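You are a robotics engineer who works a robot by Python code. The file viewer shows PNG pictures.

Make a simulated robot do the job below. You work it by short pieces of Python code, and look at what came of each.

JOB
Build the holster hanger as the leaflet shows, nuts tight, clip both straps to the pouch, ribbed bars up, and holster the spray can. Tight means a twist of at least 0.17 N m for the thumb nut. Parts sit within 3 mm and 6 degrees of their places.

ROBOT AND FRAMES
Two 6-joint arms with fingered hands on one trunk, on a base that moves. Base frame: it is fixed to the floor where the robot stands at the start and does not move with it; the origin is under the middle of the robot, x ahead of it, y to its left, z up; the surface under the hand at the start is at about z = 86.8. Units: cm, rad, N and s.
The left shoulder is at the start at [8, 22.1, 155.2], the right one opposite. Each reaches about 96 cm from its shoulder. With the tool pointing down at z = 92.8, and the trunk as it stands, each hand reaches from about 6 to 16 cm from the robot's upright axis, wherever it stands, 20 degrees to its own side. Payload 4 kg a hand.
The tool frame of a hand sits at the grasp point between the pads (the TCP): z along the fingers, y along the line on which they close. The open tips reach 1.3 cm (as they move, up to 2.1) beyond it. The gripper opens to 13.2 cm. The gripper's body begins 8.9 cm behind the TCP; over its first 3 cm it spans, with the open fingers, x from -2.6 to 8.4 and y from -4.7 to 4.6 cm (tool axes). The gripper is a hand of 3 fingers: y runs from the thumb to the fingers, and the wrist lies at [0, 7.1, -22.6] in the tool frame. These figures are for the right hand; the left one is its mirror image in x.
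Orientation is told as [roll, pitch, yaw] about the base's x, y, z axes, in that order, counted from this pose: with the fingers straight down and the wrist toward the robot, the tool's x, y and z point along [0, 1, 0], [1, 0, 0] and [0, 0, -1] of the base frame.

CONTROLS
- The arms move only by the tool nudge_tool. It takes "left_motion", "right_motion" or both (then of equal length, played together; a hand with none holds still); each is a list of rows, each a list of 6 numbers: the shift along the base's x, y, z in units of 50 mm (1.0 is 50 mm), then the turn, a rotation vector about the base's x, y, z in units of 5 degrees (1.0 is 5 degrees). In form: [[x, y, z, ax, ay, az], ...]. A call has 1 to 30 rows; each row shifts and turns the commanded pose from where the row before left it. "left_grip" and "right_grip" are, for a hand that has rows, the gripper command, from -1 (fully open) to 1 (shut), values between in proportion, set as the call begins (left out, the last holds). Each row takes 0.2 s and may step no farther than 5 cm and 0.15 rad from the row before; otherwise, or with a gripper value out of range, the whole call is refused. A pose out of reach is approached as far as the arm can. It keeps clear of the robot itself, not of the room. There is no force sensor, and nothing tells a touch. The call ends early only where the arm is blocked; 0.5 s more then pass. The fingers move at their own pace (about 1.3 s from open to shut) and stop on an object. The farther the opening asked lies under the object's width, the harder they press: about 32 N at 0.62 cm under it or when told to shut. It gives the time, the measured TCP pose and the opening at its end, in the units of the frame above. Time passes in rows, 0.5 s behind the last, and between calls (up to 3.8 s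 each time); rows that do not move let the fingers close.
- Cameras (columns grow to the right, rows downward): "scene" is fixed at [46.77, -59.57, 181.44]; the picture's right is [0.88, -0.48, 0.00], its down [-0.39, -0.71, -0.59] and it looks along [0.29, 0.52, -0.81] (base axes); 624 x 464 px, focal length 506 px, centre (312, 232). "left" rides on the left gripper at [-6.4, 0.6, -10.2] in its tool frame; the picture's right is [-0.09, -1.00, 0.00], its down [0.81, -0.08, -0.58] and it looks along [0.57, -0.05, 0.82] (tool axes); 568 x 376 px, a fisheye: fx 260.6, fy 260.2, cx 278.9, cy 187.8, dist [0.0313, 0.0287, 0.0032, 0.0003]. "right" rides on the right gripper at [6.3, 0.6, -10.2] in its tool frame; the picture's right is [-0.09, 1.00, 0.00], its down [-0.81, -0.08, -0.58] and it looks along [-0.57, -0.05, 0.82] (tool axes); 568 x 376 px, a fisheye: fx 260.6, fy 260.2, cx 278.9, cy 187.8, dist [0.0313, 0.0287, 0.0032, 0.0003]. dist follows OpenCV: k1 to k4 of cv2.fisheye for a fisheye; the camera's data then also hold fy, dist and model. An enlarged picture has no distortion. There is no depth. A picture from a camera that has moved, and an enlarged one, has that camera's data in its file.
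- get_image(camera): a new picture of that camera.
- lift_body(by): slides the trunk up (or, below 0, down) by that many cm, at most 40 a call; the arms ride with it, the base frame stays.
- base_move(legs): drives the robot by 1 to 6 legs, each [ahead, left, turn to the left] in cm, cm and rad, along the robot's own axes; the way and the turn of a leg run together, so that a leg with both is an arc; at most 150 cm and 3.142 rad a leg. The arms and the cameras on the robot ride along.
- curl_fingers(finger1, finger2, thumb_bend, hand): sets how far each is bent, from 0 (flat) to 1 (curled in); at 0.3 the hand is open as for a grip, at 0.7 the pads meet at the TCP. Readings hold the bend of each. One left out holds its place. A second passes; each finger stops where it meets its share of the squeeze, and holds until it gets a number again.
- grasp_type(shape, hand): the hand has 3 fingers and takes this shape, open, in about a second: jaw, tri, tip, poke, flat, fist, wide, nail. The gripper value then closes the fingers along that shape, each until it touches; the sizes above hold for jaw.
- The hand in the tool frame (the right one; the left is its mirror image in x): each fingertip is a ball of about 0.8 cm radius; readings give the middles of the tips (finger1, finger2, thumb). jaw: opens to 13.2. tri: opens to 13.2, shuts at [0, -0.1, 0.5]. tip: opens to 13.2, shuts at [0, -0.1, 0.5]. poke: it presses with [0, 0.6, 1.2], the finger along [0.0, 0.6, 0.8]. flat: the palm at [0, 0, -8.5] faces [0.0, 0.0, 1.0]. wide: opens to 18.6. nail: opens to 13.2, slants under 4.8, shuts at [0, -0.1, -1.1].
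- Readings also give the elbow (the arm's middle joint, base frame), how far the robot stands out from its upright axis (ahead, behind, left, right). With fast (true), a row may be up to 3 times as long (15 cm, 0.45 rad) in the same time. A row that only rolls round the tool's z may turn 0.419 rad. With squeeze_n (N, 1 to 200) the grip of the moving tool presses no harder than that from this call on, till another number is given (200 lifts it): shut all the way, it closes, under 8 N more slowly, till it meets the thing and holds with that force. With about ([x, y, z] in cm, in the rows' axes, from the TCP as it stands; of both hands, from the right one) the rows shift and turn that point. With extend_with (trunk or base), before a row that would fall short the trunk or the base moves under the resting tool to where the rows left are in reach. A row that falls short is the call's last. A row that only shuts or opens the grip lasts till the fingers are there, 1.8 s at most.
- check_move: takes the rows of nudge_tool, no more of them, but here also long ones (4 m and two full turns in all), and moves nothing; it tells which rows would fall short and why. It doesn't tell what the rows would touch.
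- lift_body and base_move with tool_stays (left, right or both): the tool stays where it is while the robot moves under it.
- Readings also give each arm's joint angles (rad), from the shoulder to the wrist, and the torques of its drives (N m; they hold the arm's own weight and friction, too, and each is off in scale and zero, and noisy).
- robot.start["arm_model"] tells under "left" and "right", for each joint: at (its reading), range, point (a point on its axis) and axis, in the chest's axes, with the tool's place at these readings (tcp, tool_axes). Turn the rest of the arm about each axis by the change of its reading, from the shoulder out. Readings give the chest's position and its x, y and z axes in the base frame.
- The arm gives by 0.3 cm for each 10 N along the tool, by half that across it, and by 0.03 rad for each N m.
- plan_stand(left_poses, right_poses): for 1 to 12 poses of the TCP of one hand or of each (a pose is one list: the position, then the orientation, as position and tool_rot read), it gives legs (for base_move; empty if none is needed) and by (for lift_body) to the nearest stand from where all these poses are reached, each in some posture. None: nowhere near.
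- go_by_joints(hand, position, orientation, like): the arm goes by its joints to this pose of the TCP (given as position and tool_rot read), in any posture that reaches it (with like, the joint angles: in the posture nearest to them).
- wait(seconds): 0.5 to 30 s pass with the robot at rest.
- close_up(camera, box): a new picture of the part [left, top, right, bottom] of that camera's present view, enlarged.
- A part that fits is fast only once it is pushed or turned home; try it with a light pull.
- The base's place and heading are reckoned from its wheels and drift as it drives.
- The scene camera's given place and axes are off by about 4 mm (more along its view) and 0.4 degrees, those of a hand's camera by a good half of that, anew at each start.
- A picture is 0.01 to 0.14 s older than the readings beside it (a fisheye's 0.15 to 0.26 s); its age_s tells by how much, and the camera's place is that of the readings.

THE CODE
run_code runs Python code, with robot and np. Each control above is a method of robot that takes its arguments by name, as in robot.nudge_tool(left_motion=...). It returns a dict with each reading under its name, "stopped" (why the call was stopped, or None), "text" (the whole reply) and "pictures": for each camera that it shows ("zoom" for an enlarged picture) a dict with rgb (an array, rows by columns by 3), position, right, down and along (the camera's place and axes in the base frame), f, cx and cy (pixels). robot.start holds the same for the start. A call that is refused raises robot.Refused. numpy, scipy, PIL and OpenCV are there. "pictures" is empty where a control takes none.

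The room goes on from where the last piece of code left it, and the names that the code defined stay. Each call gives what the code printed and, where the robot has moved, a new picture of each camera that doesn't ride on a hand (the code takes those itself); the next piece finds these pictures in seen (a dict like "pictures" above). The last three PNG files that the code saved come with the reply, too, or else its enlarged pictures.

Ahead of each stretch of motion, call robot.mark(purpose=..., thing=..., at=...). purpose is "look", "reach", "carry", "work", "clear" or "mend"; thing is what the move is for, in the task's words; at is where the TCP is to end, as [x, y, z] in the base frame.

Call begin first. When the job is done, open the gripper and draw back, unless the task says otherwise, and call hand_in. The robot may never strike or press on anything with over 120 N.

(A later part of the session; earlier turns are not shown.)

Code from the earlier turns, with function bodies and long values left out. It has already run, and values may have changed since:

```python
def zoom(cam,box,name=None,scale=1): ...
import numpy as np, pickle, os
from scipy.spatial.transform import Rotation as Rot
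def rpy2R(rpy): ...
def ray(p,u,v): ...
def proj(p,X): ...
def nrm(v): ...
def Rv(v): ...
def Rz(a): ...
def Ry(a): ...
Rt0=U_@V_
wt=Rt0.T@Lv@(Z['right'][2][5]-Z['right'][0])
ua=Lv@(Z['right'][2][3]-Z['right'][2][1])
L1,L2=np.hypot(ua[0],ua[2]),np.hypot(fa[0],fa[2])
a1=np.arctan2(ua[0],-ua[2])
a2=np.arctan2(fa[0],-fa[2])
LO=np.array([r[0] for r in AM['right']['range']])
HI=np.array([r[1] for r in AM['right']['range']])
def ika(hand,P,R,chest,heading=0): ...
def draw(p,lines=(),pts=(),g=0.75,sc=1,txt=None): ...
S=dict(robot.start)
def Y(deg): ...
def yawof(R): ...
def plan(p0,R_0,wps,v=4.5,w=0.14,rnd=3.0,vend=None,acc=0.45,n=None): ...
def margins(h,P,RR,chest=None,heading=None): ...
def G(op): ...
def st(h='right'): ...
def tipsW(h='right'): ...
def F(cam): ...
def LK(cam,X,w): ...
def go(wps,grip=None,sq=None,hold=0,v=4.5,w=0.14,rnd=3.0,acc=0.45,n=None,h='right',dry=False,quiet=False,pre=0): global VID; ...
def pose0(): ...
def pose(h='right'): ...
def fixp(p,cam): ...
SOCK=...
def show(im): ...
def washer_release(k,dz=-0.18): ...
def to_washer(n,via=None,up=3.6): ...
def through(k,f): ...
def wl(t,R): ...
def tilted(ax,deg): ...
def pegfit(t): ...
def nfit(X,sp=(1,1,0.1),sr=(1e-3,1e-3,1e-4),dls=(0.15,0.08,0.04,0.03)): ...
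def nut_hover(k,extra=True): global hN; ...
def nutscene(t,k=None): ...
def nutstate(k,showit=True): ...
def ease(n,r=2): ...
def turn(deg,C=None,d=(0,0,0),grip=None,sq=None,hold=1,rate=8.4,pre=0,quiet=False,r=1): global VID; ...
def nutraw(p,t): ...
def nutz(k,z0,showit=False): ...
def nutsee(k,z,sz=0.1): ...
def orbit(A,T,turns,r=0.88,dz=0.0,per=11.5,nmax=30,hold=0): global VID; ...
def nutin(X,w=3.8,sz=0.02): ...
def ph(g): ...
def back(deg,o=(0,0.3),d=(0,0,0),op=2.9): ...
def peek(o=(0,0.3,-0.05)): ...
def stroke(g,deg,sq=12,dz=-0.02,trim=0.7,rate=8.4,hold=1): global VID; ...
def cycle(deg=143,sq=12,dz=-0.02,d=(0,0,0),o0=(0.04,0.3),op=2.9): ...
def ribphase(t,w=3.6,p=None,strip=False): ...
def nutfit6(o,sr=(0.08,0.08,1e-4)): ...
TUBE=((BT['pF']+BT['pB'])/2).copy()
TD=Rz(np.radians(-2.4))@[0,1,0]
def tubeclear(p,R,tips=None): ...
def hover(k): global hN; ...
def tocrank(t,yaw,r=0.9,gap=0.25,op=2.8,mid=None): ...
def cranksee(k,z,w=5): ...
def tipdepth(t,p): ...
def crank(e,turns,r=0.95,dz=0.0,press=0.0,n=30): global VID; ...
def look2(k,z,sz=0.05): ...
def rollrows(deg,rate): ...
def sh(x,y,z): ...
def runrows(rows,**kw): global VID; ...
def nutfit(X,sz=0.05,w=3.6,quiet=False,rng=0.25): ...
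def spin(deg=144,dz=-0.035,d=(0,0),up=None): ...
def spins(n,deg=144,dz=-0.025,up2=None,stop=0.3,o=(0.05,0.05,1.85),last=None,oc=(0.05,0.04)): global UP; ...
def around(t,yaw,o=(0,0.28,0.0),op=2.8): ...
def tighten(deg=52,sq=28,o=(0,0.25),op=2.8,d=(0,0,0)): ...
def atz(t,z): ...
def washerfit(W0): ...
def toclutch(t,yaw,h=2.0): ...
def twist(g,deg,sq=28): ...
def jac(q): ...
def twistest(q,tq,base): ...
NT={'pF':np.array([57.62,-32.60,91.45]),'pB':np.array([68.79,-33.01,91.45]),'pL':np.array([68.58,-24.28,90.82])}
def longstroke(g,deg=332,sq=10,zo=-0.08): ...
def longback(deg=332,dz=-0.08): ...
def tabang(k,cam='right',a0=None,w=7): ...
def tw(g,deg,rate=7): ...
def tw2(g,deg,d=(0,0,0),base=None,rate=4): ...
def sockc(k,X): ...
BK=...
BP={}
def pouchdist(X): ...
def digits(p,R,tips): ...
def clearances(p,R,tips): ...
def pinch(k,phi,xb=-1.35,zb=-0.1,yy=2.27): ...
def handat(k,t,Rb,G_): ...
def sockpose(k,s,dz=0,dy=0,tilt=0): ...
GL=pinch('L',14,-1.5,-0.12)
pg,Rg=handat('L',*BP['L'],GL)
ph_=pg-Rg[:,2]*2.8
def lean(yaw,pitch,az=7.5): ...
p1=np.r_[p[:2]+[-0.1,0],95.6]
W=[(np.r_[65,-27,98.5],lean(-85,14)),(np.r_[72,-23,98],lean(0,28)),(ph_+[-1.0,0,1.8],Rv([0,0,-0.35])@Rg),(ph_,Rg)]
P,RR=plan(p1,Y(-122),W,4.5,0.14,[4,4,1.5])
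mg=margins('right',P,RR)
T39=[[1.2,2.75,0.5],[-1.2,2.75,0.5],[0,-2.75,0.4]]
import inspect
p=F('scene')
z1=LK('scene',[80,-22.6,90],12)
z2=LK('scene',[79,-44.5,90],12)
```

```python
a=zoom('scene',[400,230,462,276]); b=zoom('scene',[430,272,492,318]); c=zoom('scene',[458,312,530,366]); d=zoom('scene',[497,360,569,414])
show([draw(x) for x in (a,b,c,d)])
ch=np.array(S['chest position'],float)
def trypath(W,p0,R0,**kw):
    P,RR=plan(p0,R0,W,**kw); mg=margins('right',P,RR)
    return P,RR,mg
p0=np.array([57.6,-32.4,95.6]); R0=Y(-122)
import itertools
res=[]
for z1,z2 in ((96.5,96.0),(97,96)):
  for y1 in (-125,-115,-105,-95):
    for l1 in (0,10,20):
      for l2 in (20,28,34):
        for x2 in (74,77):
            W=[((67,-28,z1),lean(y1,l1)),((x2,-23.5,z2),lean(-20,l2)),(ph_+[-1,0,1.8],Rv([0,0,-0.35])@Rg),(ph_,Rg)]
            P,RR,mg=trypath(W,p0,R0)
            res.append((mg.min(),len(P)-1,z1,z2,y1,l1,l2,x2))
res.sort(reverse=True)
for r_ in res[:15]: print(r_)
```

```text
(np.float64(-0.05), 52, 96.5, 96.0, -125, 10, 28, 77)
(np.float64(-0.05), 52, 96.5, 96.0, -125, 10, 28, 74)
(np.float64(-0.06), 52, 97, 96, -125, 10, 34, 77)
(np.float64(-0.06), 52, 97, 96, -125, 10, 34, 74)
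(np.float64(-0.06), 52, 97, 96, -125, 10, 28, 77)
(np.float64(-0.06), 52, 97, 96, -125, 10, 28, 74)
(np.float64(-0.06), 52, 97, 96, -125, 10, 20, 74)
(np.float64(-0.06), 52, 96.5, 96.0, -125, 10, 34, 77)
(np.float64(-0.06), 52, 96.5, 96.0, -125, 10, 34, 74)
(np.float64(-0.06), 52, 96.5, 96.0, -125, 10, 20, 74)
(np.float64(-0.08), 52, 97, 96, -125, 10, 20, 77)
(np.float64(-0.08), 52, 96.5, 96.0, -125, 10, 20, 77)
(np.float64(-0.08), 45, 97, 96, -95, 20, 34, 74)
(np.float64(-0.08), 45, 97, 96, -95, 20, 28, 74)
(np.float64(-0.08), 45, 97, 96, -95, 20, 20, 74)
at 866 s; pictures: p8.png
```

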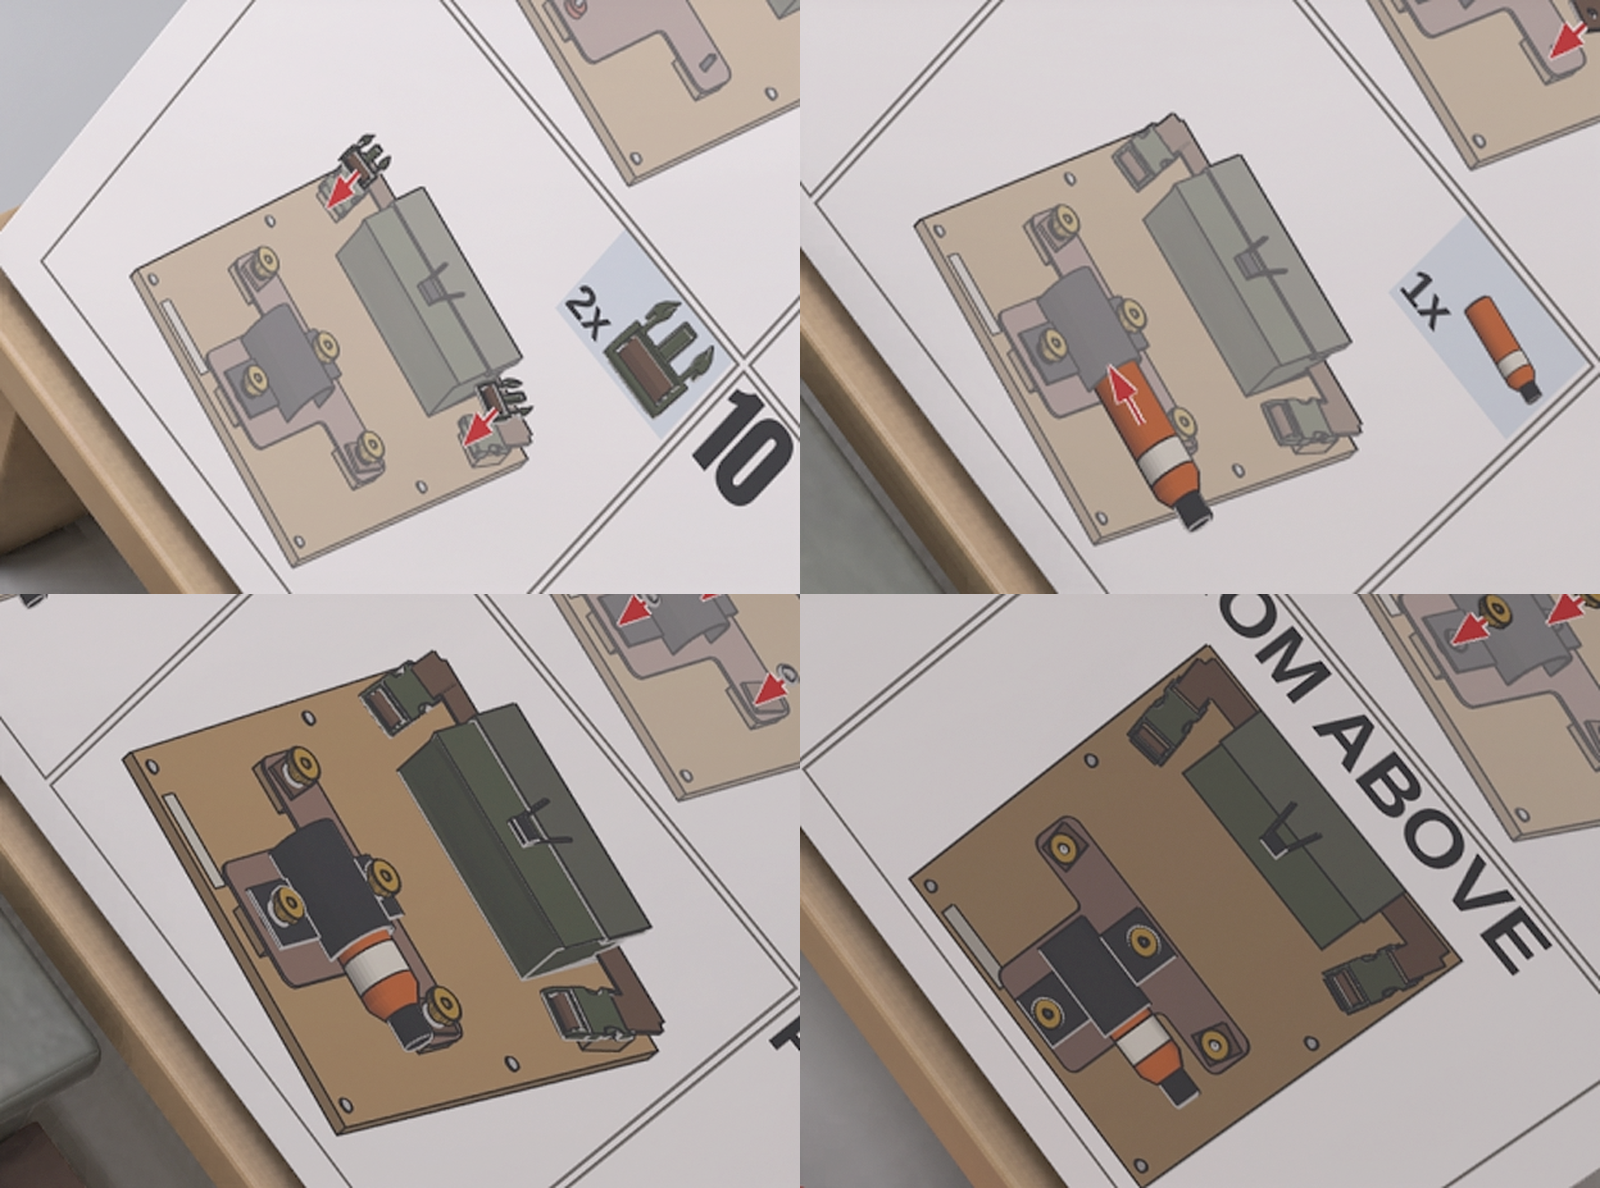

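```python
print(ua,L1,L2,a1,a2,wt,Rt0)
def fk(q,chest=None,hd=None):
    chest=np.array(S['chest position'] if chest is None else chest,float); hd=S['robot x, y, heading'][2] if hd is None else hd
    psi=-q[0]; q2=q[1]; q4=q[3]; al=-q[4]; be=-q[5]; ga=-q[6]
    b=q4-a1+a2; th=q2+a1
    r=L1*np.sin(th)+L2*np.sin(th+b); z=-(L1*np.cos(th)+L2*np.cos(th+b))
    W=np.array([r*np.cos(psi),r*np.sin(psi),z])+[7.41,-22.08,0.01]
    R=Rz(psi)@Ry(-(q2+q4))@Rz(al)@Ry(be)@Rz(ga)@Rt0
    return chest+Rz(hd)@(W-R@wt),Rz(hd)@R
hd=S['robot x, y, heading'][2]
qa=ika('right',p0,R0,ch,hd)[0][0]; qb=ika('right',ph_+[-1,0,1.8],Rv([0,0,-0.2])@Rg,ch,hd)[0][0]
print(qa,qb, fk(qa)[0], fk(qb)[0], S['right_joints'] if 'right_joints' in S else [k for k in S if 'joint' in k])
for s in np.linspace(0,1,11):
    p,R=fk(qa+(qb-qa)*s); print(round(s,1),p,'z axis',R[:,2],'yaw %.0f'%yawof(R), 'cam',(p+R@[8.4,0.6,-9]))
```

```text
[  3.8    -0.001 -37.498] 37.6902772354567 34.40356822316607 0.10099220836910892 -0.11070433774109872 [ -0.      7.068 -22.567] [[-0.     0.766  0.643]
 [ 1.     0.    -0.   ]
 [-0.     0.643 -0.766]]
[ 1.239  0.041  0.     1.704  0.701 -1.919  1.423] [ 0.555 -0.007  0.     1.612 -0.66  -1.135 -1.102] [ 57.6 -32.4  95.6] [ 78.379 -22.785  94.399] ['left_joint angles', 'left_joint torques', 'right_joint angles', 'right_joint torques', "left joints allow a turn about the tool's z of", "right joints allow a turn about the tool's z of"]
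0.0 [ 57.6 -32.4  95.6] z axis [-0.  0. -1.] yaw -122 cam [ 64.406 -37.36  104.6  ]
0.1 [ 60.144 -34.27   94.526] z axis [ 0.082 -0.19  -0.978] yaw -111 cam [ 67.029 -35.911 104.617]
0.2 [ 62.917 -35.685  94.145] z axis [ 0.189 -0.345 -0.919] yaw -99 cam [ 69.284 -33.75  104.52 ]
0.3 [ 65.886 -36.386  94.31 ] z axis [ 0.317 -0.448 -0.836] yaw -85 cam [ 71.014 -31.001 104.14 ]
0.4 [ 68.931 -36.195  94.799] z axis [ 0.455 -0.488 -0.745] yaw -67 cam [ 72.07  -27.907 103.365]
0.5 [ 71.856 -35.062  95.361] z axis [ 0.584 -0.464 -0.666] yaw -43 cam [ 72.36  -24.802 102.173]
0.6 [ 74.43  -33.085  95.767] z axis [ 0.687 -0.385 -0.616] yaw -14 cam [ 71.889 -22.06  100.657]
0.7 [ 76.442 -30.51   95.857] z axis [ 0.748 -0.272 -0.606] yaw 16 cam [ 70.79  -20.025  99.024]
0.8 [ 77.759 -27.687  95.584] z axis [ 0.755 -0.156 -0.637] yaw 41 cam [ 69.317 -18.927  97.565]
0.9 [ 78.364 -25.001  95.031] z axis [ 0.71  -0.065 -0.701] yaw 59 cam [ 67.819 -18.819  96.613]
1.0 [ 78.379 -22.785  94.399] z axis [ 0.622 -0.029 -0.783] yaw 76 cam [ 66.674 -19.532  96.478]
at 866 s; pictures: none, as the robot has not moved
```

```python
def openTips(op): 
    y=op/2+0.85
    return [[1.2,y,0.5],[-1.2,y,0.5],[0,-y,0.35]]
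def handpts(p,R,tips):
    pts=[c for d in digits(p,R,tips) for c in d]
    pts+=[(p+R@[0,0,-10],5.0),(p+R@[6.5,0.6,-10.5],2.8),(p+R@[0,2,-15],6.0),(p+R@wt,7.0)]
    return pts
def obst(X):
    X=np.array(X); d=X-TUBE; a=d@TD; e=d-a*TD; e[2]=max(e[2],0)
    o={'tube':np.hypot(max(0,np.linalg.norm(e)-2.65),max(0,abs(a-0.25)-4.05)),'pouch':pouchdist(X),'board':X[2]-88.6}
    o['nuts']=min(np.hypot(max(0,np.hypot(*(X-c)[:2])-1.3),max(0,X[2]-c[2]-0.3)) for c in map(np.array,NT.values()))
    return o
def pathclear(P,RR,tips):
    best={}
    for i,(p,R) in enumerate(zip(P,RR.as_matrix())):
        for c,r in handpts(p,R,tips):
            for k,v in obst(c).items():
                if k not in best or v-r<best[k][0]: best[k]=(round(v-r,2),i)
    return best
p_,R_=pose()
pa=np.array([57.65,-32.4,95.4]); Ra=Y(-124)
qa=ika('right',pa,Ra,ch,hd)[0][0]; pb=ph_+[-0.9,-0.3,1.5]; Rb_=Rv([0,0,-0.2])@Rg; qb=ika('right',pb,Rb_,ch,hd)[0][0]
W=[]
for s,dz,dy in ((0.2,2.6,2.0),(0.4,2.0,3.0),(0.6,0.8,2.5),(0.8,0.2,1.0)):
    p,R=fk(qa+(qb-qa)*s); W.append((p+[0,dy,dz],R))
W+= [(pb,Rb_),(ph_,Rg)]
P,RR=plan(p_,R_,[(pa,Ra)]+W,v=4.0,w=0.145,rnd=[1.5,2,2,2,2,1.5]); mg=margins('right',P,RR); print(len(P)-1,mg)
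print(np.round(P,1)); print(pathclear(P[4:],RR[4:],openTips(3.9)))
```

```text
25 [ 0.25  0.28  0.34  0.42  0.5   0.59  0.65  0.66  0.68  0.52  0.35  0.16 -0.04 -0.04  0.16  0.34  0.52  0.62  0.66  0.72  0.8   0.85  0.87  0.92  1.01  1.02]
[[ 57.7 -32.4  91.2]
 [ 57.7 -32.4  91.3]
 [ 57.7 -32.4  91.5]
 [ 57.7 -32.4  91.8]
 [ 57.7 -32.4  92.1]
 [ 57.7 -32.4  92.4]
 [ 57.7 -32.4  92.7]
 [ 57.7 -32.4  92.9]
 [ 57.7 -32.4  93.2]
 [ 57.7 -32.4  93.5]
 [ 57.7 -32.4  93.8]
 [ 57.7 -32.4  94.1]
 [ 57.7 -32.4  94.3]
 [ 57.7 -32.3  94.6]
 [ 57.8 -32.3  94.8]
 [ 57.9 -32.2  95. ]
 [ 58.8 -31.4  95.8]
 [ 61.6 -28.9  96.8]
 [ 64.6 -26.8  96.3]
 [ 67.7 -25.3  95.4]
 [ 70.8 -24.5  94.4]
 [ 73.7 -24.1  94. ]
 [ 76.5 -23.6  94. ]
 [ 78.6 -23.   93.7]
 [ 79.2 -22.9  93. ]
 [ 79.4 -22.8  92.6]]
{'tube': (np.float64(-0.66), 0), 'pouch': (np.float64(1.24), 21), 'board': (np.float64(2.17), 0), 'nuts': (np.float64(0.72), 0)}
at 866 s; pictures: none, as the robot has not moved
```

```python
import types, dis
mine={'R0','p0','a','b','c','d','z1','z2','y1','l1','l2','x2','res','p','hd','W','P','RR','s','pa','pb','qa','qb','Ra','Rb_','R','R_','p_','mg','f','r_','dz','dy','ch','fk','obst','time'}
def gl(code):
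    o={i.argval for i in dis.get_instructions(code) if i.opname=='LOAD_GLOBAL'}
    for k in code.co_consts:
        if isinstance(k,types.CodeType): o|=gl(k)
    return o
for n_,f_ in list(globals().items()):
    if isinstance(f_,types.FunctionType) and f_.__globals__ is globals():
        u_=gl(f_.__code__)&mine
        if u_: print(n_,u_)
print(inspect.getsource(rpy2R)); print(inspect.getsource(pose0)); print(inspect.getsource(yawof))
```

```text
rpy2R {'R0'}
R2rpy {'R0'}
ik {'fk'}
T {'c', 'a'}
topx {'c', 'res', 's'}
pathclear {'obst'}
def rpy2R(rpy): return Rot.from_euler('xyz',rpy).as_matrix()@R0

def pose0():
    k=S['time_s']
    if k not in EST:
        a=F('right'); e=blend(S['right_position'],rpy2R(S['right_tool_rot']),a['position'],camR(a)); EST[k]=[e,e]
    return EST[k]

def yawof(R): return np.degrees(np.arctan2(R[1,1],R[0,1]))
at 866 s; pictures: none, as the robot has not moved
```

```python
R0=np.array([[0,1,0],[1,0,0],[0,0,-1.0]])
print(yawof(Y(-124)), yawof(pose()[1]), np.abs(rpy2R(S['right_tool_rot'])-pose()[1]).max())
p_,R_=pose()
pa=np.array([57.65,-32.4,95.4]); Ra=Y(-124)
qa=ika('right',pa,Ra,ch,hd)[0][0]; pb=ph_+[-0.9,-0.3,1.5]; Rb_=Rv([0,0,-0.2])@Rg; qb=ika('right',pb,Rb_,ch,hd)[0][0]
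W=[]
for s_,dz,dy in ((0.2,2.6,2.0),(0.4,2.0,3.0),(0.6,0.8,2.5),(0.8,0.2,1.0)):
    p,R=fk(qa+(qb-qa)*s_); W.append((p+[0,dy,dz],R))
W+= [(pb,Rb_),(ph_,Rg)]
P,RR=plan(p_,R_,[(pa,Ra)]+W,v=4.0,w=0.145,rnd=[1.5,2,2,2,2,1.5]); mg=margins('right',P,RR); print(len(P)-1,mg)
print(np.c_[np.round(P,1),[round(yawof(R)) for R in RR.as_matrix()],RR.as_matrix()[:,:,2].round(2)]); print(pathclear(P[3:],RR[3:],openTips(3.9)), pathclear(P[:5],RR[:5],openTips(2.8)))
```

```text
-124.0 -127.51244912049945 0.00040570421779395627
29 [0.25 0.2  0.12 0.13 0.15 0.17 0.21 0.23 0.26 0.29 0.33 0.37 0.4  0.43 0.46 0.5  0.55 0.57 0.6  0.63 0.67 0.71 0.73 0.76 0.79 0.82 0.86 0.92 1.01 1.02]
[[  57.7   -32.4    91.2  -128.     -0.     -0.01   -1.  ]
 [  57.7   -32.4    92.6  -126.     -0.     -0.     -1.  ]
 [  58.1   -32.5    95.2  -123.      0.     -0.01   -1.  ]
 [  59.    -32.8    95.7  -117.      0.03   -0.1    -0.99]
 [  60.3   -33.1    96.   -112.      0.07   -0.19   -0.98]
 [  61.5   -33.5    96.2  -107.      0.12   -0.27   -0.95]
 [  62.7   -33.7    96.4  -101.      0.18   -0.34   -0.92]
 [  64.    -33.8    96.6   -95.      0.23   -0.4    -0.89]
 [  65.2   -33.7    96.6   -89.      0.28   -0.44   -0.85]
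 [  66.5   -33.7    96.6   -82.      0.34   -0.47   -0.82]
 [  67.8   -33.6    96.6   -75.      0.4    -0.49   -0.77]
 [  69.    -33.3    96.6   -67.      0.46   -0.5    -0.73]
 [  70.2   -32.9    96.6   -58.      0.51   -0.49   -0.7 ]
 [  71.3   -32.4    96.6   -48.      0.56   -0.48   -0.68]
 [  72.4   -31.9    96.5   -37.      0.61   -0.46   -0.65]
 [  73.4   -31.4    96.5   -25.      0.65   -0.43   -0.63]
 [  74.4   -30.7    96.4   -13.      0.69   -0.39   -0.61]
 [  75.1   -30.1    96.3    -1.      0.72   -0.35   -0.6 ]
 [  75.8   -29.4    96.1    10.      0.73   -0.31   -0.61]
 [  76.4   -28.7    96.     20.      0.75   -0.26   -0.61]
 [  77.    -27.9    95.8    30.      0.76   -0.22   -0.62]
 [  77.5   -27.1    95.6    39.      0.76   -0.17   -0.63]
 [  77.8   -26.4    95.3    46.      0.75   -0.13   -0.65]
 [  78.    -25.7    95.1    53.      0.73   -0.1    -0.68]
 [  78.2   -25.     94.8    59.      0.71   -0.08   -0.7 ]
 [  78.3   -24.3    94.6    65.      0.68   -0.05   -0.73]
 [  78.4   -23.7    94.3    71.      0.65   -0.04   -0.76]
 [  78.7   -23.2    93.8    78.      0.62   -0.01   -0.78]
 [  79.1   -22.9    93.     84.      0.62    0.06   -0.78]
 [  79.4   -22.8    92.6    87.      0.62    0.1    -0.78]]
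{'tube': (np.float64(0.85), 3), 'pouch': (np.float64(1.24), 26), 'board': (np.float64(2.35), 26), 'nuts': (np.float64(1.76), 9)} {'tube': (np.float64(0.04), 0), 'pouch': (np.float64(18.06), 0), 'board': (np.float64(1.27), 0), 'nuts': (np.float64(0.22), 0)}
at 866 s; pictures: none, as the robot has not moved
```

```python
robot.mark(purpose='clear',thing='thumb nut',at=[57.7,-32.4,95.3])
go([((57.7,-32.42,95.3),Y(-125))],grip=G(2.75),sq=200,pre=2,v=1.8)
robot.mark(purpose='reach',thing='strap buckle',at=ph_.tolist())
W[0]=(W[0][0]+[0,0,0.3],W[0][1])
go(W,grip=G(3.9),v=4.0,w=0.145,rnd=[2,2,2,2,1.5],hold=1)
st()
h_=fixp(F('right'),'right'); show(draw(h_,sc=1.5))
z1=LK('scene',[81,-22.6,90.5],12); z2=LK('right',[82,-22.4,90.3],9)
show([draw(z1),draw(z2)])
```

```text
rows 6 margin 0.13 can 32.3 every row is in reach
t=867.9 at [ 57.777 -32.259  95.354] err [0.077 0.161 0.054] rot err [ 0.01 -0.13 -0.74] yaw -125.7 open 2.72 chest z 153.32
rows 29 margin 0.14 can 23.7 every row is in reach
t=874.1 at [ 79.195 -22.907  92.623] err [-0.184 -0.121  0.024] rot err [-0.17 -0.17  0.01] yaw 87.3 open 3.92 chest z 153.23
t=874.1 [ 79.195 -22.907  92.623] rpy [-37.76  -8.88  87.26] open 3.92 tips [[1.17, 2.69, 0.47], [-1.21, 2.73, 0.49], [0.01, -2.85, 0.42]] bend [0.58, 0.58, 0.58] chest [14.58, 10.94, 153.23]
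at 874 s; pictures: scene, p9.png, p10.png
```

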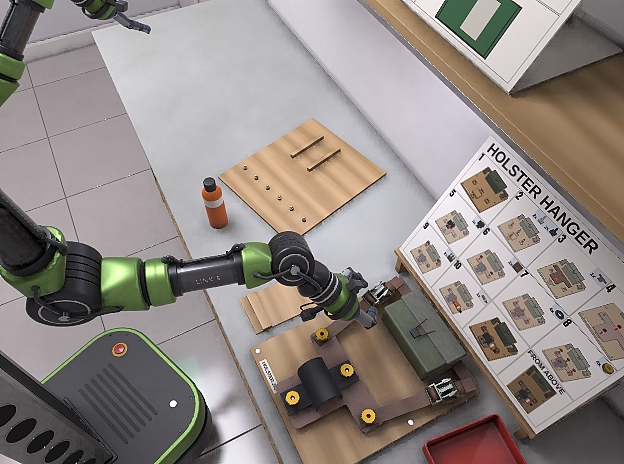

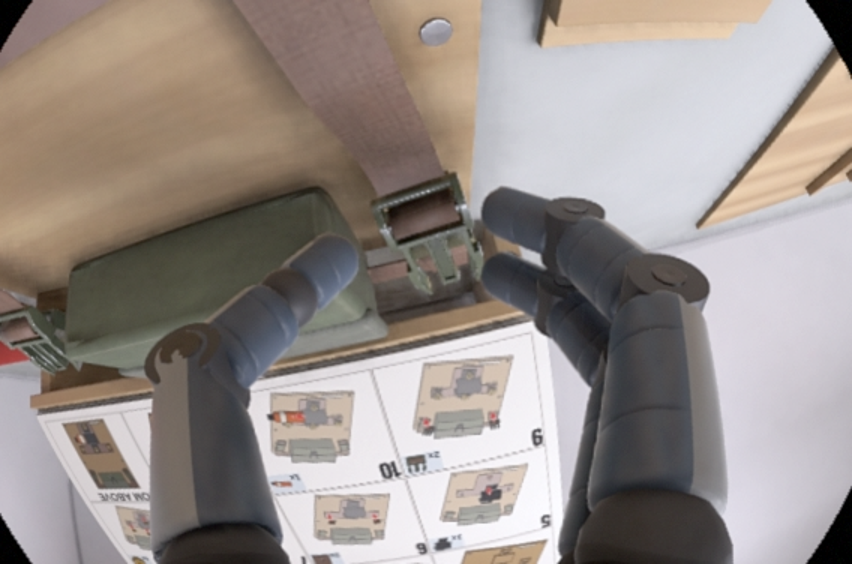

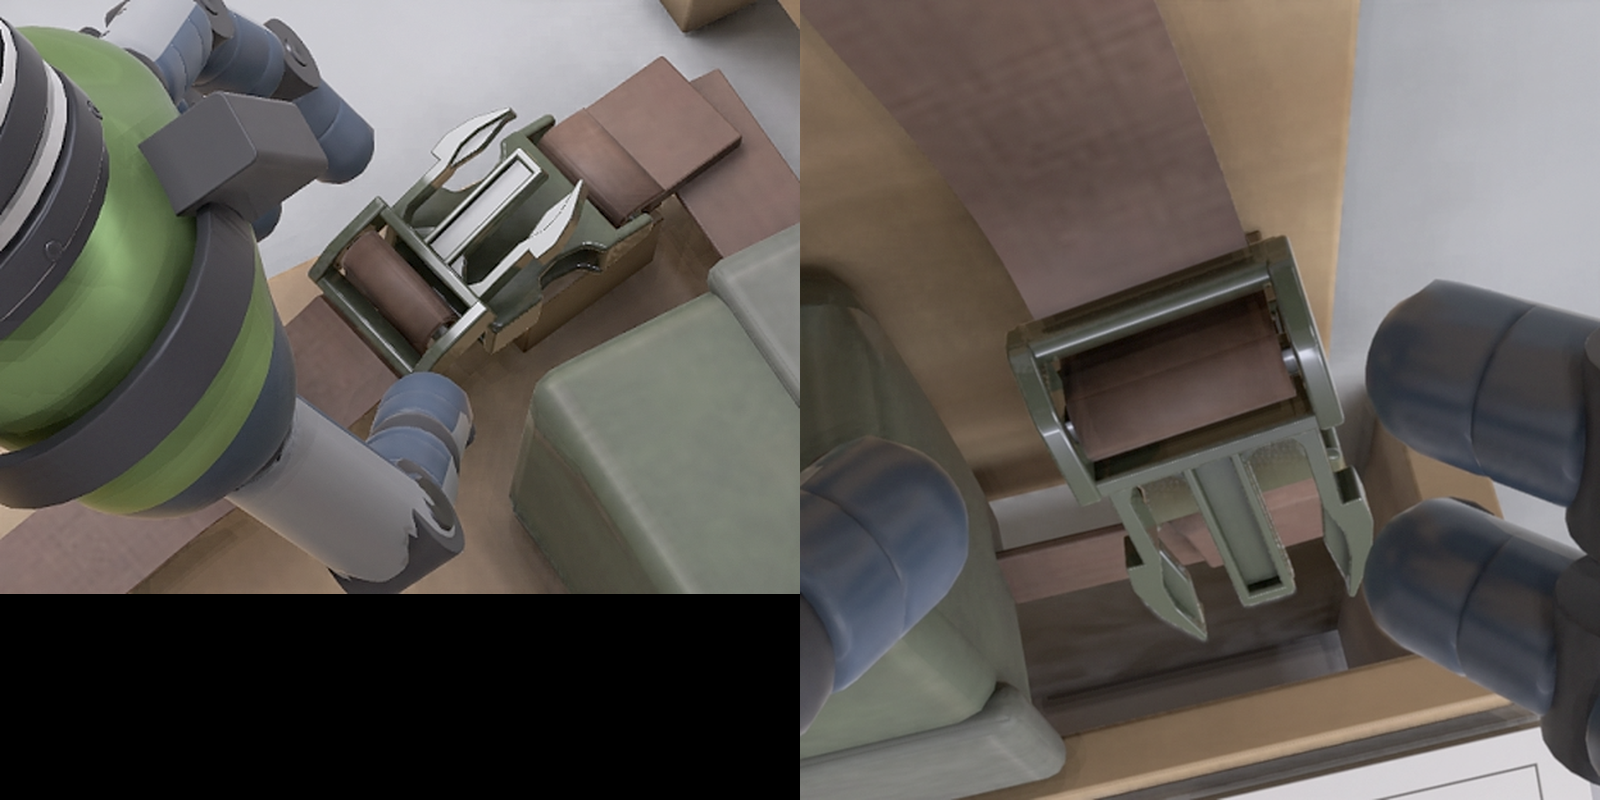

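```python
def bklines(t,Rb):
    f=lambda X:t+np.array(X,float)@Rb.T
    return [f([[0,1.61,0.42],[0,-1.61,0.42],[0,-1.61,-0.47],[0,1.61,-0.47],[0,1.61,0.42]]),
            f([[0,1.61,0.42],[-1.2,1.61,0.42],[-2.1,1.61,0.0],[-2.1,1.61,-0.47],[0,1.61,-0.47]]),
            f([[0,-1.61,0.42],[-1.2,-1.61,0.42],[-2.1,-1.61,0.0],[-2.1,-1.61,-0.47],[0,-1.61,-0.47]]),
            f([BK['baL'],BK['tpL']]),f([BK['baR'],BK['tpR']])]
z1=LK('scene',[82,-22.4,90.5],8); z2=LK('right',[82,-22.4,90.3],7.5)
show([draw(z,bklines(*BP['L']),sc=1) for z in (z1,z2)])
print(z1['rgb'].shape,z2['rgb'].shape)
l1_=zoom('right',[260,228,370,325]); l2_=zoom('right',[165,250,265,330])
show([draw(l1_).rotate(180),draw(l2_).rotate(180)])
```

```text
(464, 624, 3) (568, 568, 3)
at 874 s; pictures: p11.png, p0.png
```

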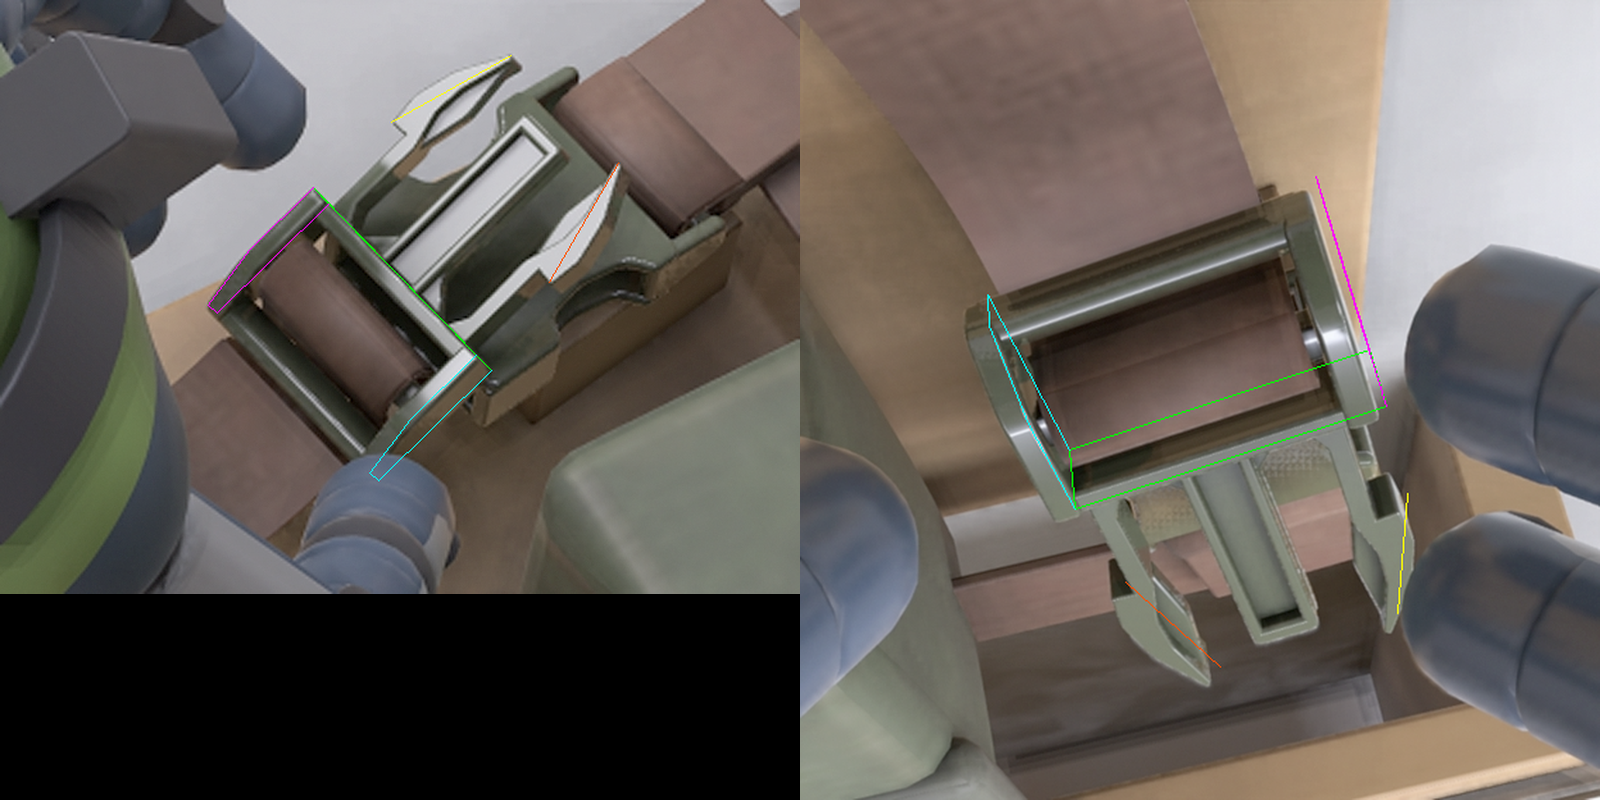

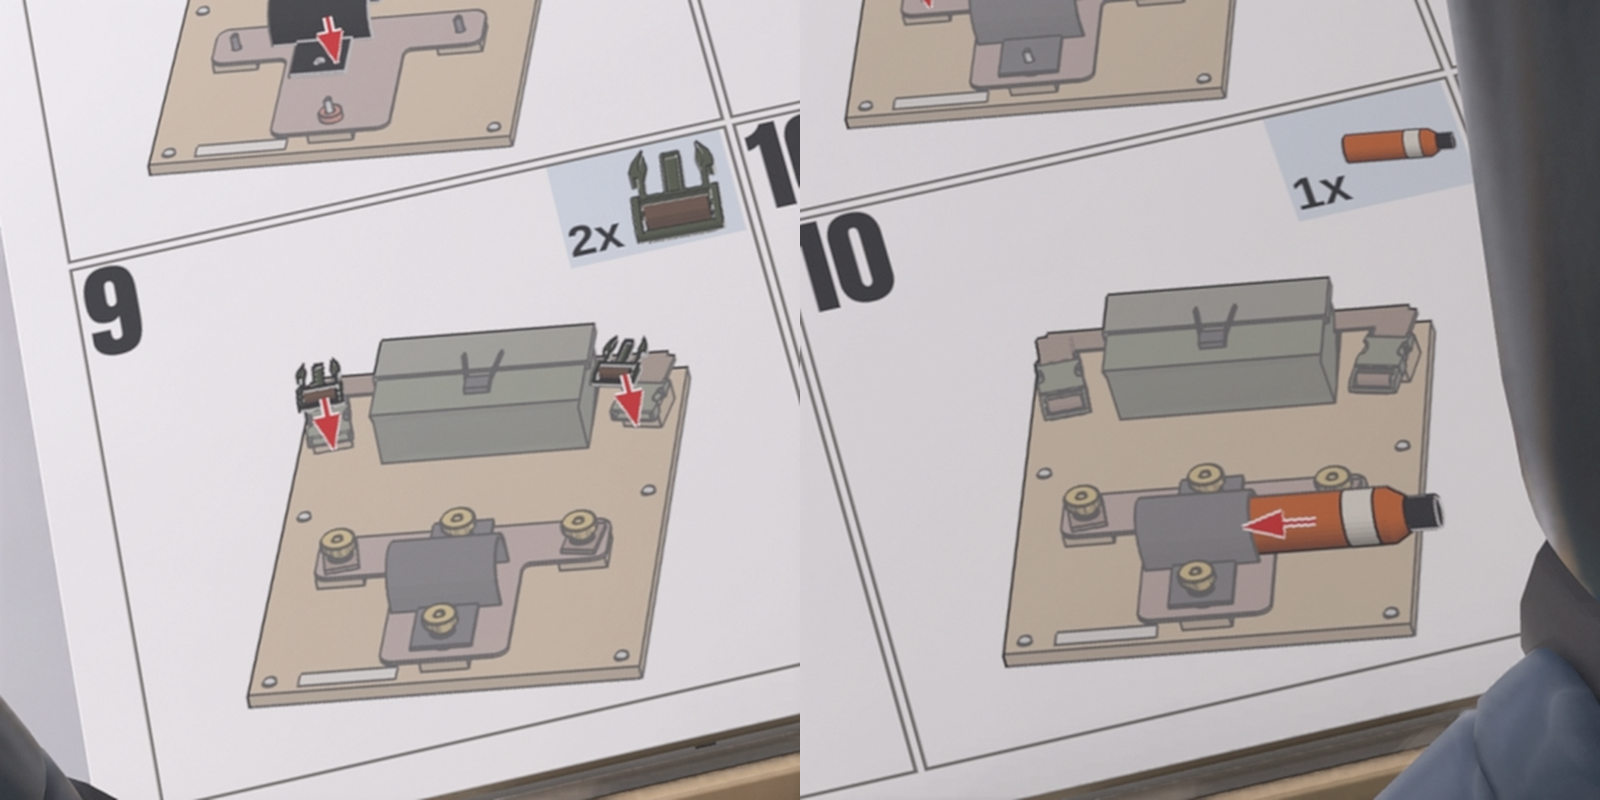

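```python
t_,Rb=BP['L']
za=LK('right',t_+Rb@[-1.6,0,0],4.0); zb=zoom('right',[268,296,300,322]); zc=LK('scene',t_+Rb@[-1.2,0,0],4.5); t2,Rb2=BP['R']; zd=LK('scene',t2+Rb2@[-1.2,0,0],4.5)
show([draw(za,g=0.55),draw(zb,g=0.6).rotate(180),draw(zc,g=0.55),draw(zd,g=0.55)])
```

```text
at 874 s; pictures: p1.png
```

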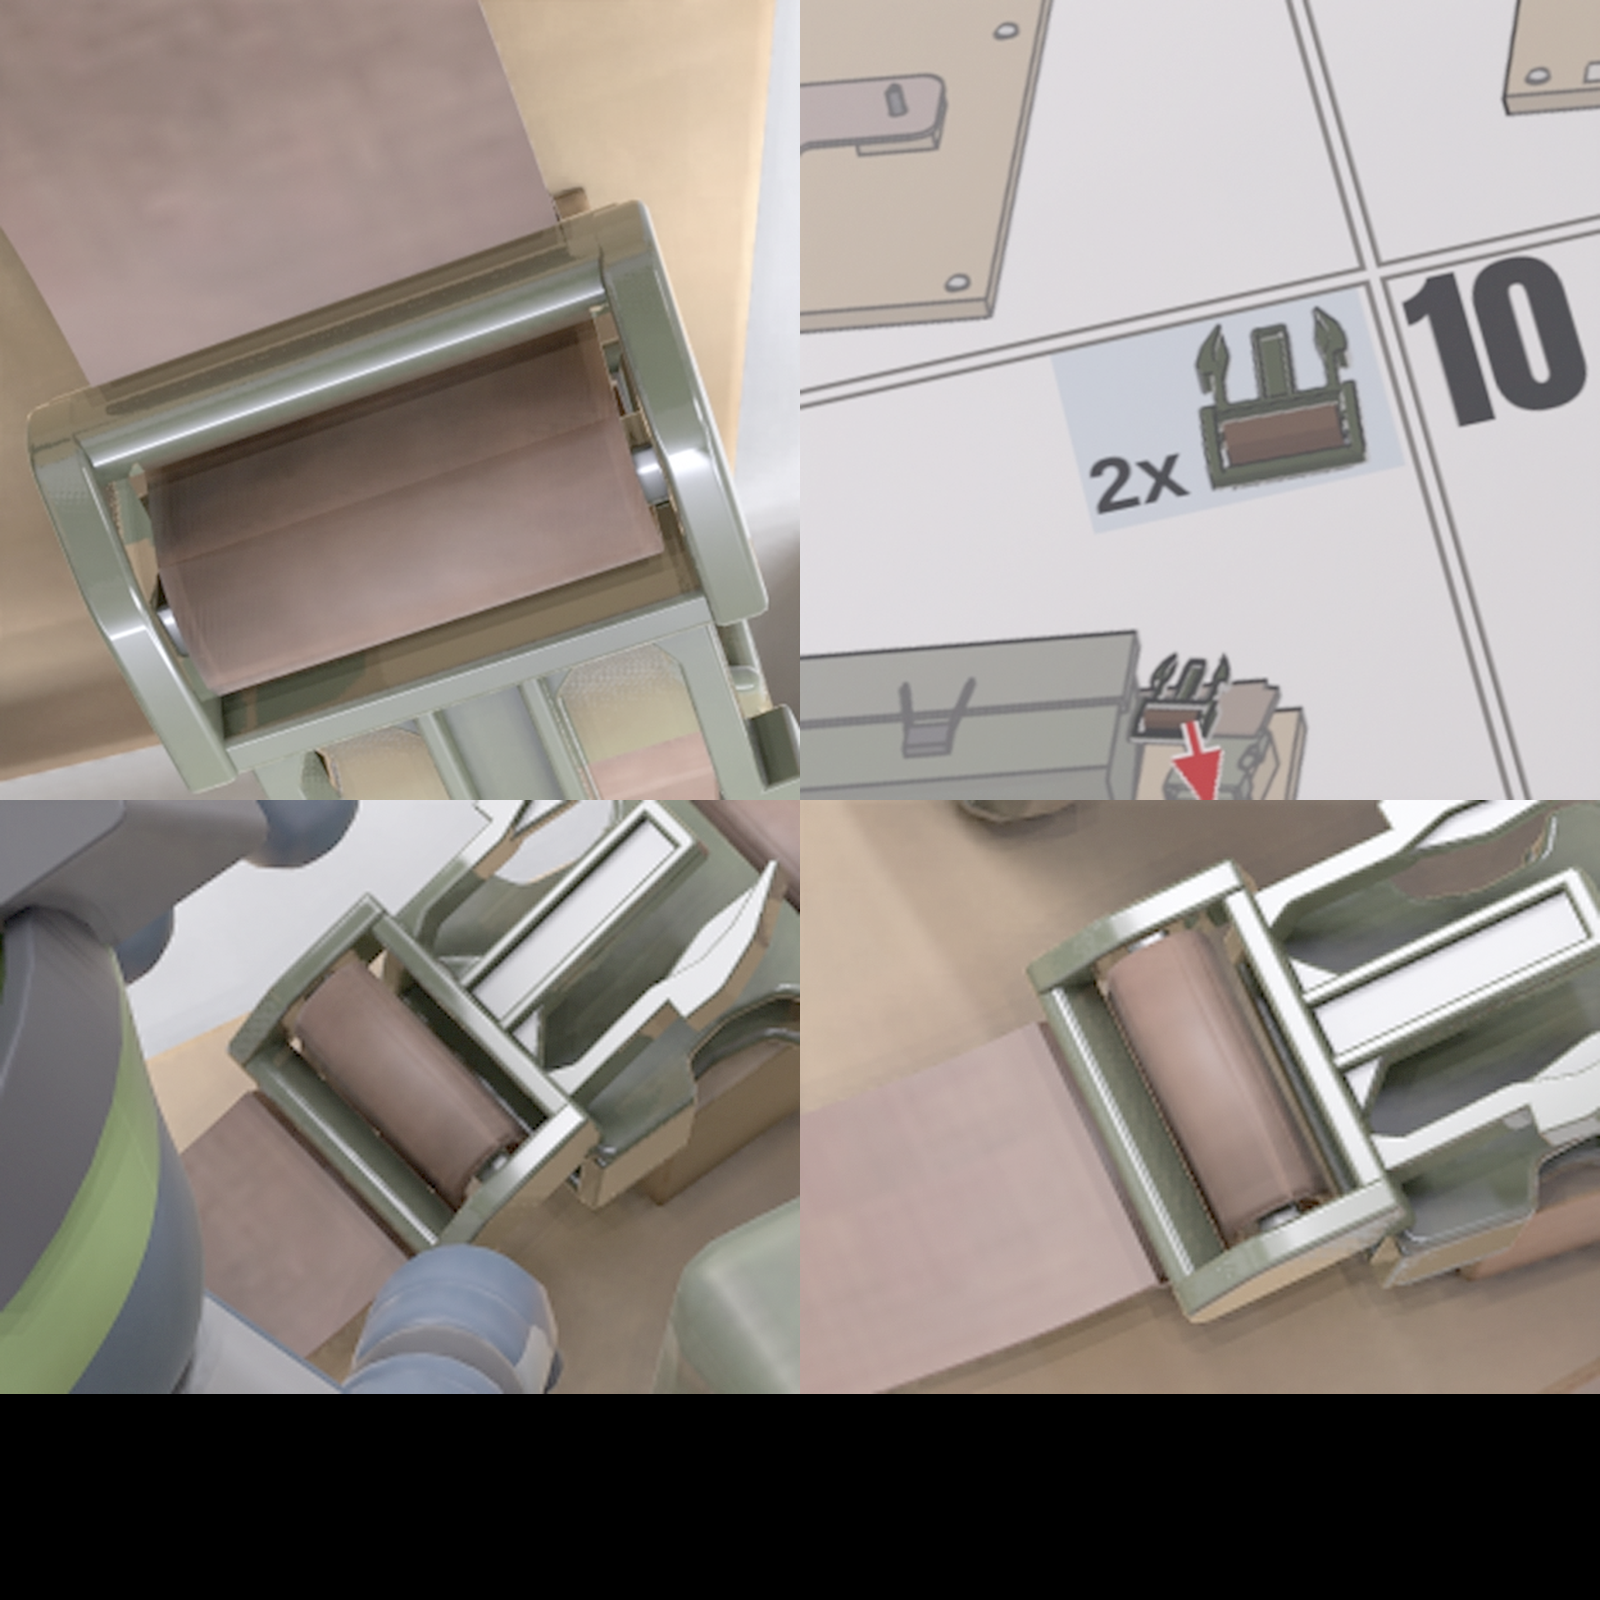

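```python
from scipy.optimize import least_squares
sc1=800/624; sc2=800/568
ps={'shL':(314,188),'shR':(476,356),'tpL':(512,57),'tpR':(619,165),'baL':(394,122),'baR':(549,281),'reL':(209,303)}
phd={'shL':(578,418),'shR':(256,521),'tpL':(592,632),'tpR':(407,686),'baL':(603,510),'baR':(311,600),'reL':(516,200),'reR':(166,315)}
def fitbk(obs,t0,R_0,BK=BK,prior=(3.0,0.5),verbose=True):
    def rs(x):
        Rb=Rv(x[3:6])@R_0; o=[]
        for z,pts,sc,wt_ in obs:
            for k,uv in pts.items():
                X=t0+x[:3]+Rb@BK[k]; o+=list((proj(z,X)[0]-np.array(uv)/sc)*np.linalg.norm(X-z['position'])/z['f']/wt_)
        return np.r_[o,x[:3]/prior[0],x[3:6]/prior[1]]
    s_=least_squares(rs,np.zeros(6)); x=s_.x
    if verbose: print('res',np.round(s_.fun[:-6],1))
    return t0+x[:3],Rv(x[3:6])@R_0
def bkrep(k,t,Rb):
    c,a=SOCK[k]; e=Rot.from_matrix(Rz(a).T@Rb).as_euler('xyz',degrees=True)
    print(k,'shoulder rel. slot',np.round(sockc(k,t)+[0,0,0.475],2),'roll %.1f tilt %.1f yaw %.1f'%(e[0],-e[1],e[2]),'tips',[np.round(sockc(k,t+Rb@[3.1,y,0])+[0,0,0.475],2) for y in (1.05,-1.05)])
bkrep('L',*BP['L'])
A_=fitbk([(z2,phd,sc2,0.03)],*BP['L']); bkrep('L',*A_)
B_=fitbk([(z2,phd,sc2,0.03),(z1,ps,sc1,0.03)],*BP['L']); bkrep('L',*B_)
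for k in ps:
    o1,d1=z1['position'],ray(z1,np.array(ps[k])/sc1); o2,d2=z2['position'],ray(z2,np.array(phd[k])/sc2)
    d1=np.ravel(d1)[-3:]; d2=np.ravel(d2)[-3:]
    tt=np.linalg.lstsq(np.c_[d1,-d2],o2-o1,rcond=None)[0]; X1=o1+tt[0]*d1; X2=o2+tt[1]*d2
    print(k,np.round((X2-B_[0])@B_[1],2),np.round(X2-X1,2))
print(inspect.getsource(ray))
```

```text
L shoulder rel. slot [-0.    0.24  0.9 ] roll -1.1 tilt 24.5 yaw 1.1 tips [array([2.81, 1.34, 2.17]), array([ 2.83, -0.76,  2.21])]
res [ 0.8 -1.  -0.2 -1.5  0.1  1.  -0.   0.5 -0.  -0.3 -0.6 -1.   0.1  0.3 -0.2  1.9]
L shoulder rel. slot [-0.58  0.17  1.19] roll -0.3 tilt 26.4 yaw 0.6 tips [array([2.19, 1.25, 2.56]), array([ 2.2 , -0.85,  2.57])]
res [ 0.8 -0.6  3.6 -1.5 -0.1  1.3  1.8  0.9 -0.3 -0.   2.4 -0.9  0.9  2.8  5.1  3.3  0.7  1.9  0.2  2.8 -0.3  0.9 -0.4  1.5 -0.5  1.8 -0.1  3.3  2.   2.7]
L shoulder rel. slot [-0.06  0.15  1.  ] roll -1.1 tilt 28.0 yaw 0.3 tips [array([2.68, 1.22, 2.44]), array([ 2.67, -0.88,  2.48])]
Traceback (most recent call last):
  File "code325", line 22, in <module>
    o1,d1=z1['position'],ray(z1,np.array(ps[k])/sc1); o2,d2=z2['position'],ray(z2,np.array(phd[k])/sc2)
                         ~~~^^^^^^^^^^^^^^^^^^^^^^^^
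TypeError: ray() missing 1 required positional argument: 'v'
at 874 s; pictures: none, as the robot has not moved
```

```python
def tri2(za,uva,zb,uvb):
    d1=np.ravel(ray(za,*uva))[-3:]; d2=np.ravel(ray(zb,*uvb))[-3:]; o1,o2=np.array(za['position']),np.array(zb['position'])
    tt=np.linalg.lstsq(np.c_[d1,-d2],o2-o1,rcond=None)[0]; return o1+tt[0]*d1,o2+tt[1]*d2
XX={}
for k in ps:
    X1,X2=tri2(z1,np.array(ps[k])/sc1,z2,np.array(phd[k])/sc2); XX[k]=X2
    print(k,np.round((X2-B_[0])@B_[1],2),np.round(X2-X1,2),'sock',np.round(sockc('L',X2),2))
print(np.linalg.norm(XX['shL']-XX['shR']),np.linalg.norm(XX['tpL']-XX['tpR']),np.linalg.norm(XX['baL']-XX['baR']))
p,R=pose(); tw=tipsW()
zt=LK('scene',[80.5,-22.8,91.5],10)
def ball(z,c,r):
    d=nrm(c-z['position']); u=nrm(np.cross(d,[0,0,1.0])); v=np.cross(d,u); an=np.linspace(0,2*np.pi,40)[:,None]
    return c+r*(np.cos(an)*u+np.sin(an)*v)
zh=LK('right',p+R@[0,0,0.5],9)
show([draw(z,[ball(z,c,r) for c,r in zip(tw,(0.84,0.84,0.93))]) for z in (zt,zh)])
```

```text
shL [-0.    1.58  0.44] [-0.01 -0.07 -0.03] sock [-0.26  1.74  0.89]
shR [-0.03 -1.71  0.48] [-0.05 -0.14 -0.08] sock [-0.33 -1.55  0.97]
tpL [3.11 1.06 0.24] [-0.   -0.02 -0.01] sock [2.58 1.23 2.18]
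tpR [ 3.1  -1.1   0.25] [-0.01 -0.09 -0.04] sock [ 2.55 -0.93  2.22]
baL [1.38 1.56 0.27] [-0.   -0.03 -0.01] sock [1.04 1.72 1.39]
baR [ 1.34 -1.63  0.31] [-0.04 -0.14 -0.07] sock [ 0.97 -1.46  1.47]
reL [-2.15  1.61 -0.07] [-0.02 -0.12 -0.06] sock [-1.92  1.75 -0.57]
3.2958031675644808 2.1622460031064614 3.185197088262778
at 874 s; pictures: p2.png
```

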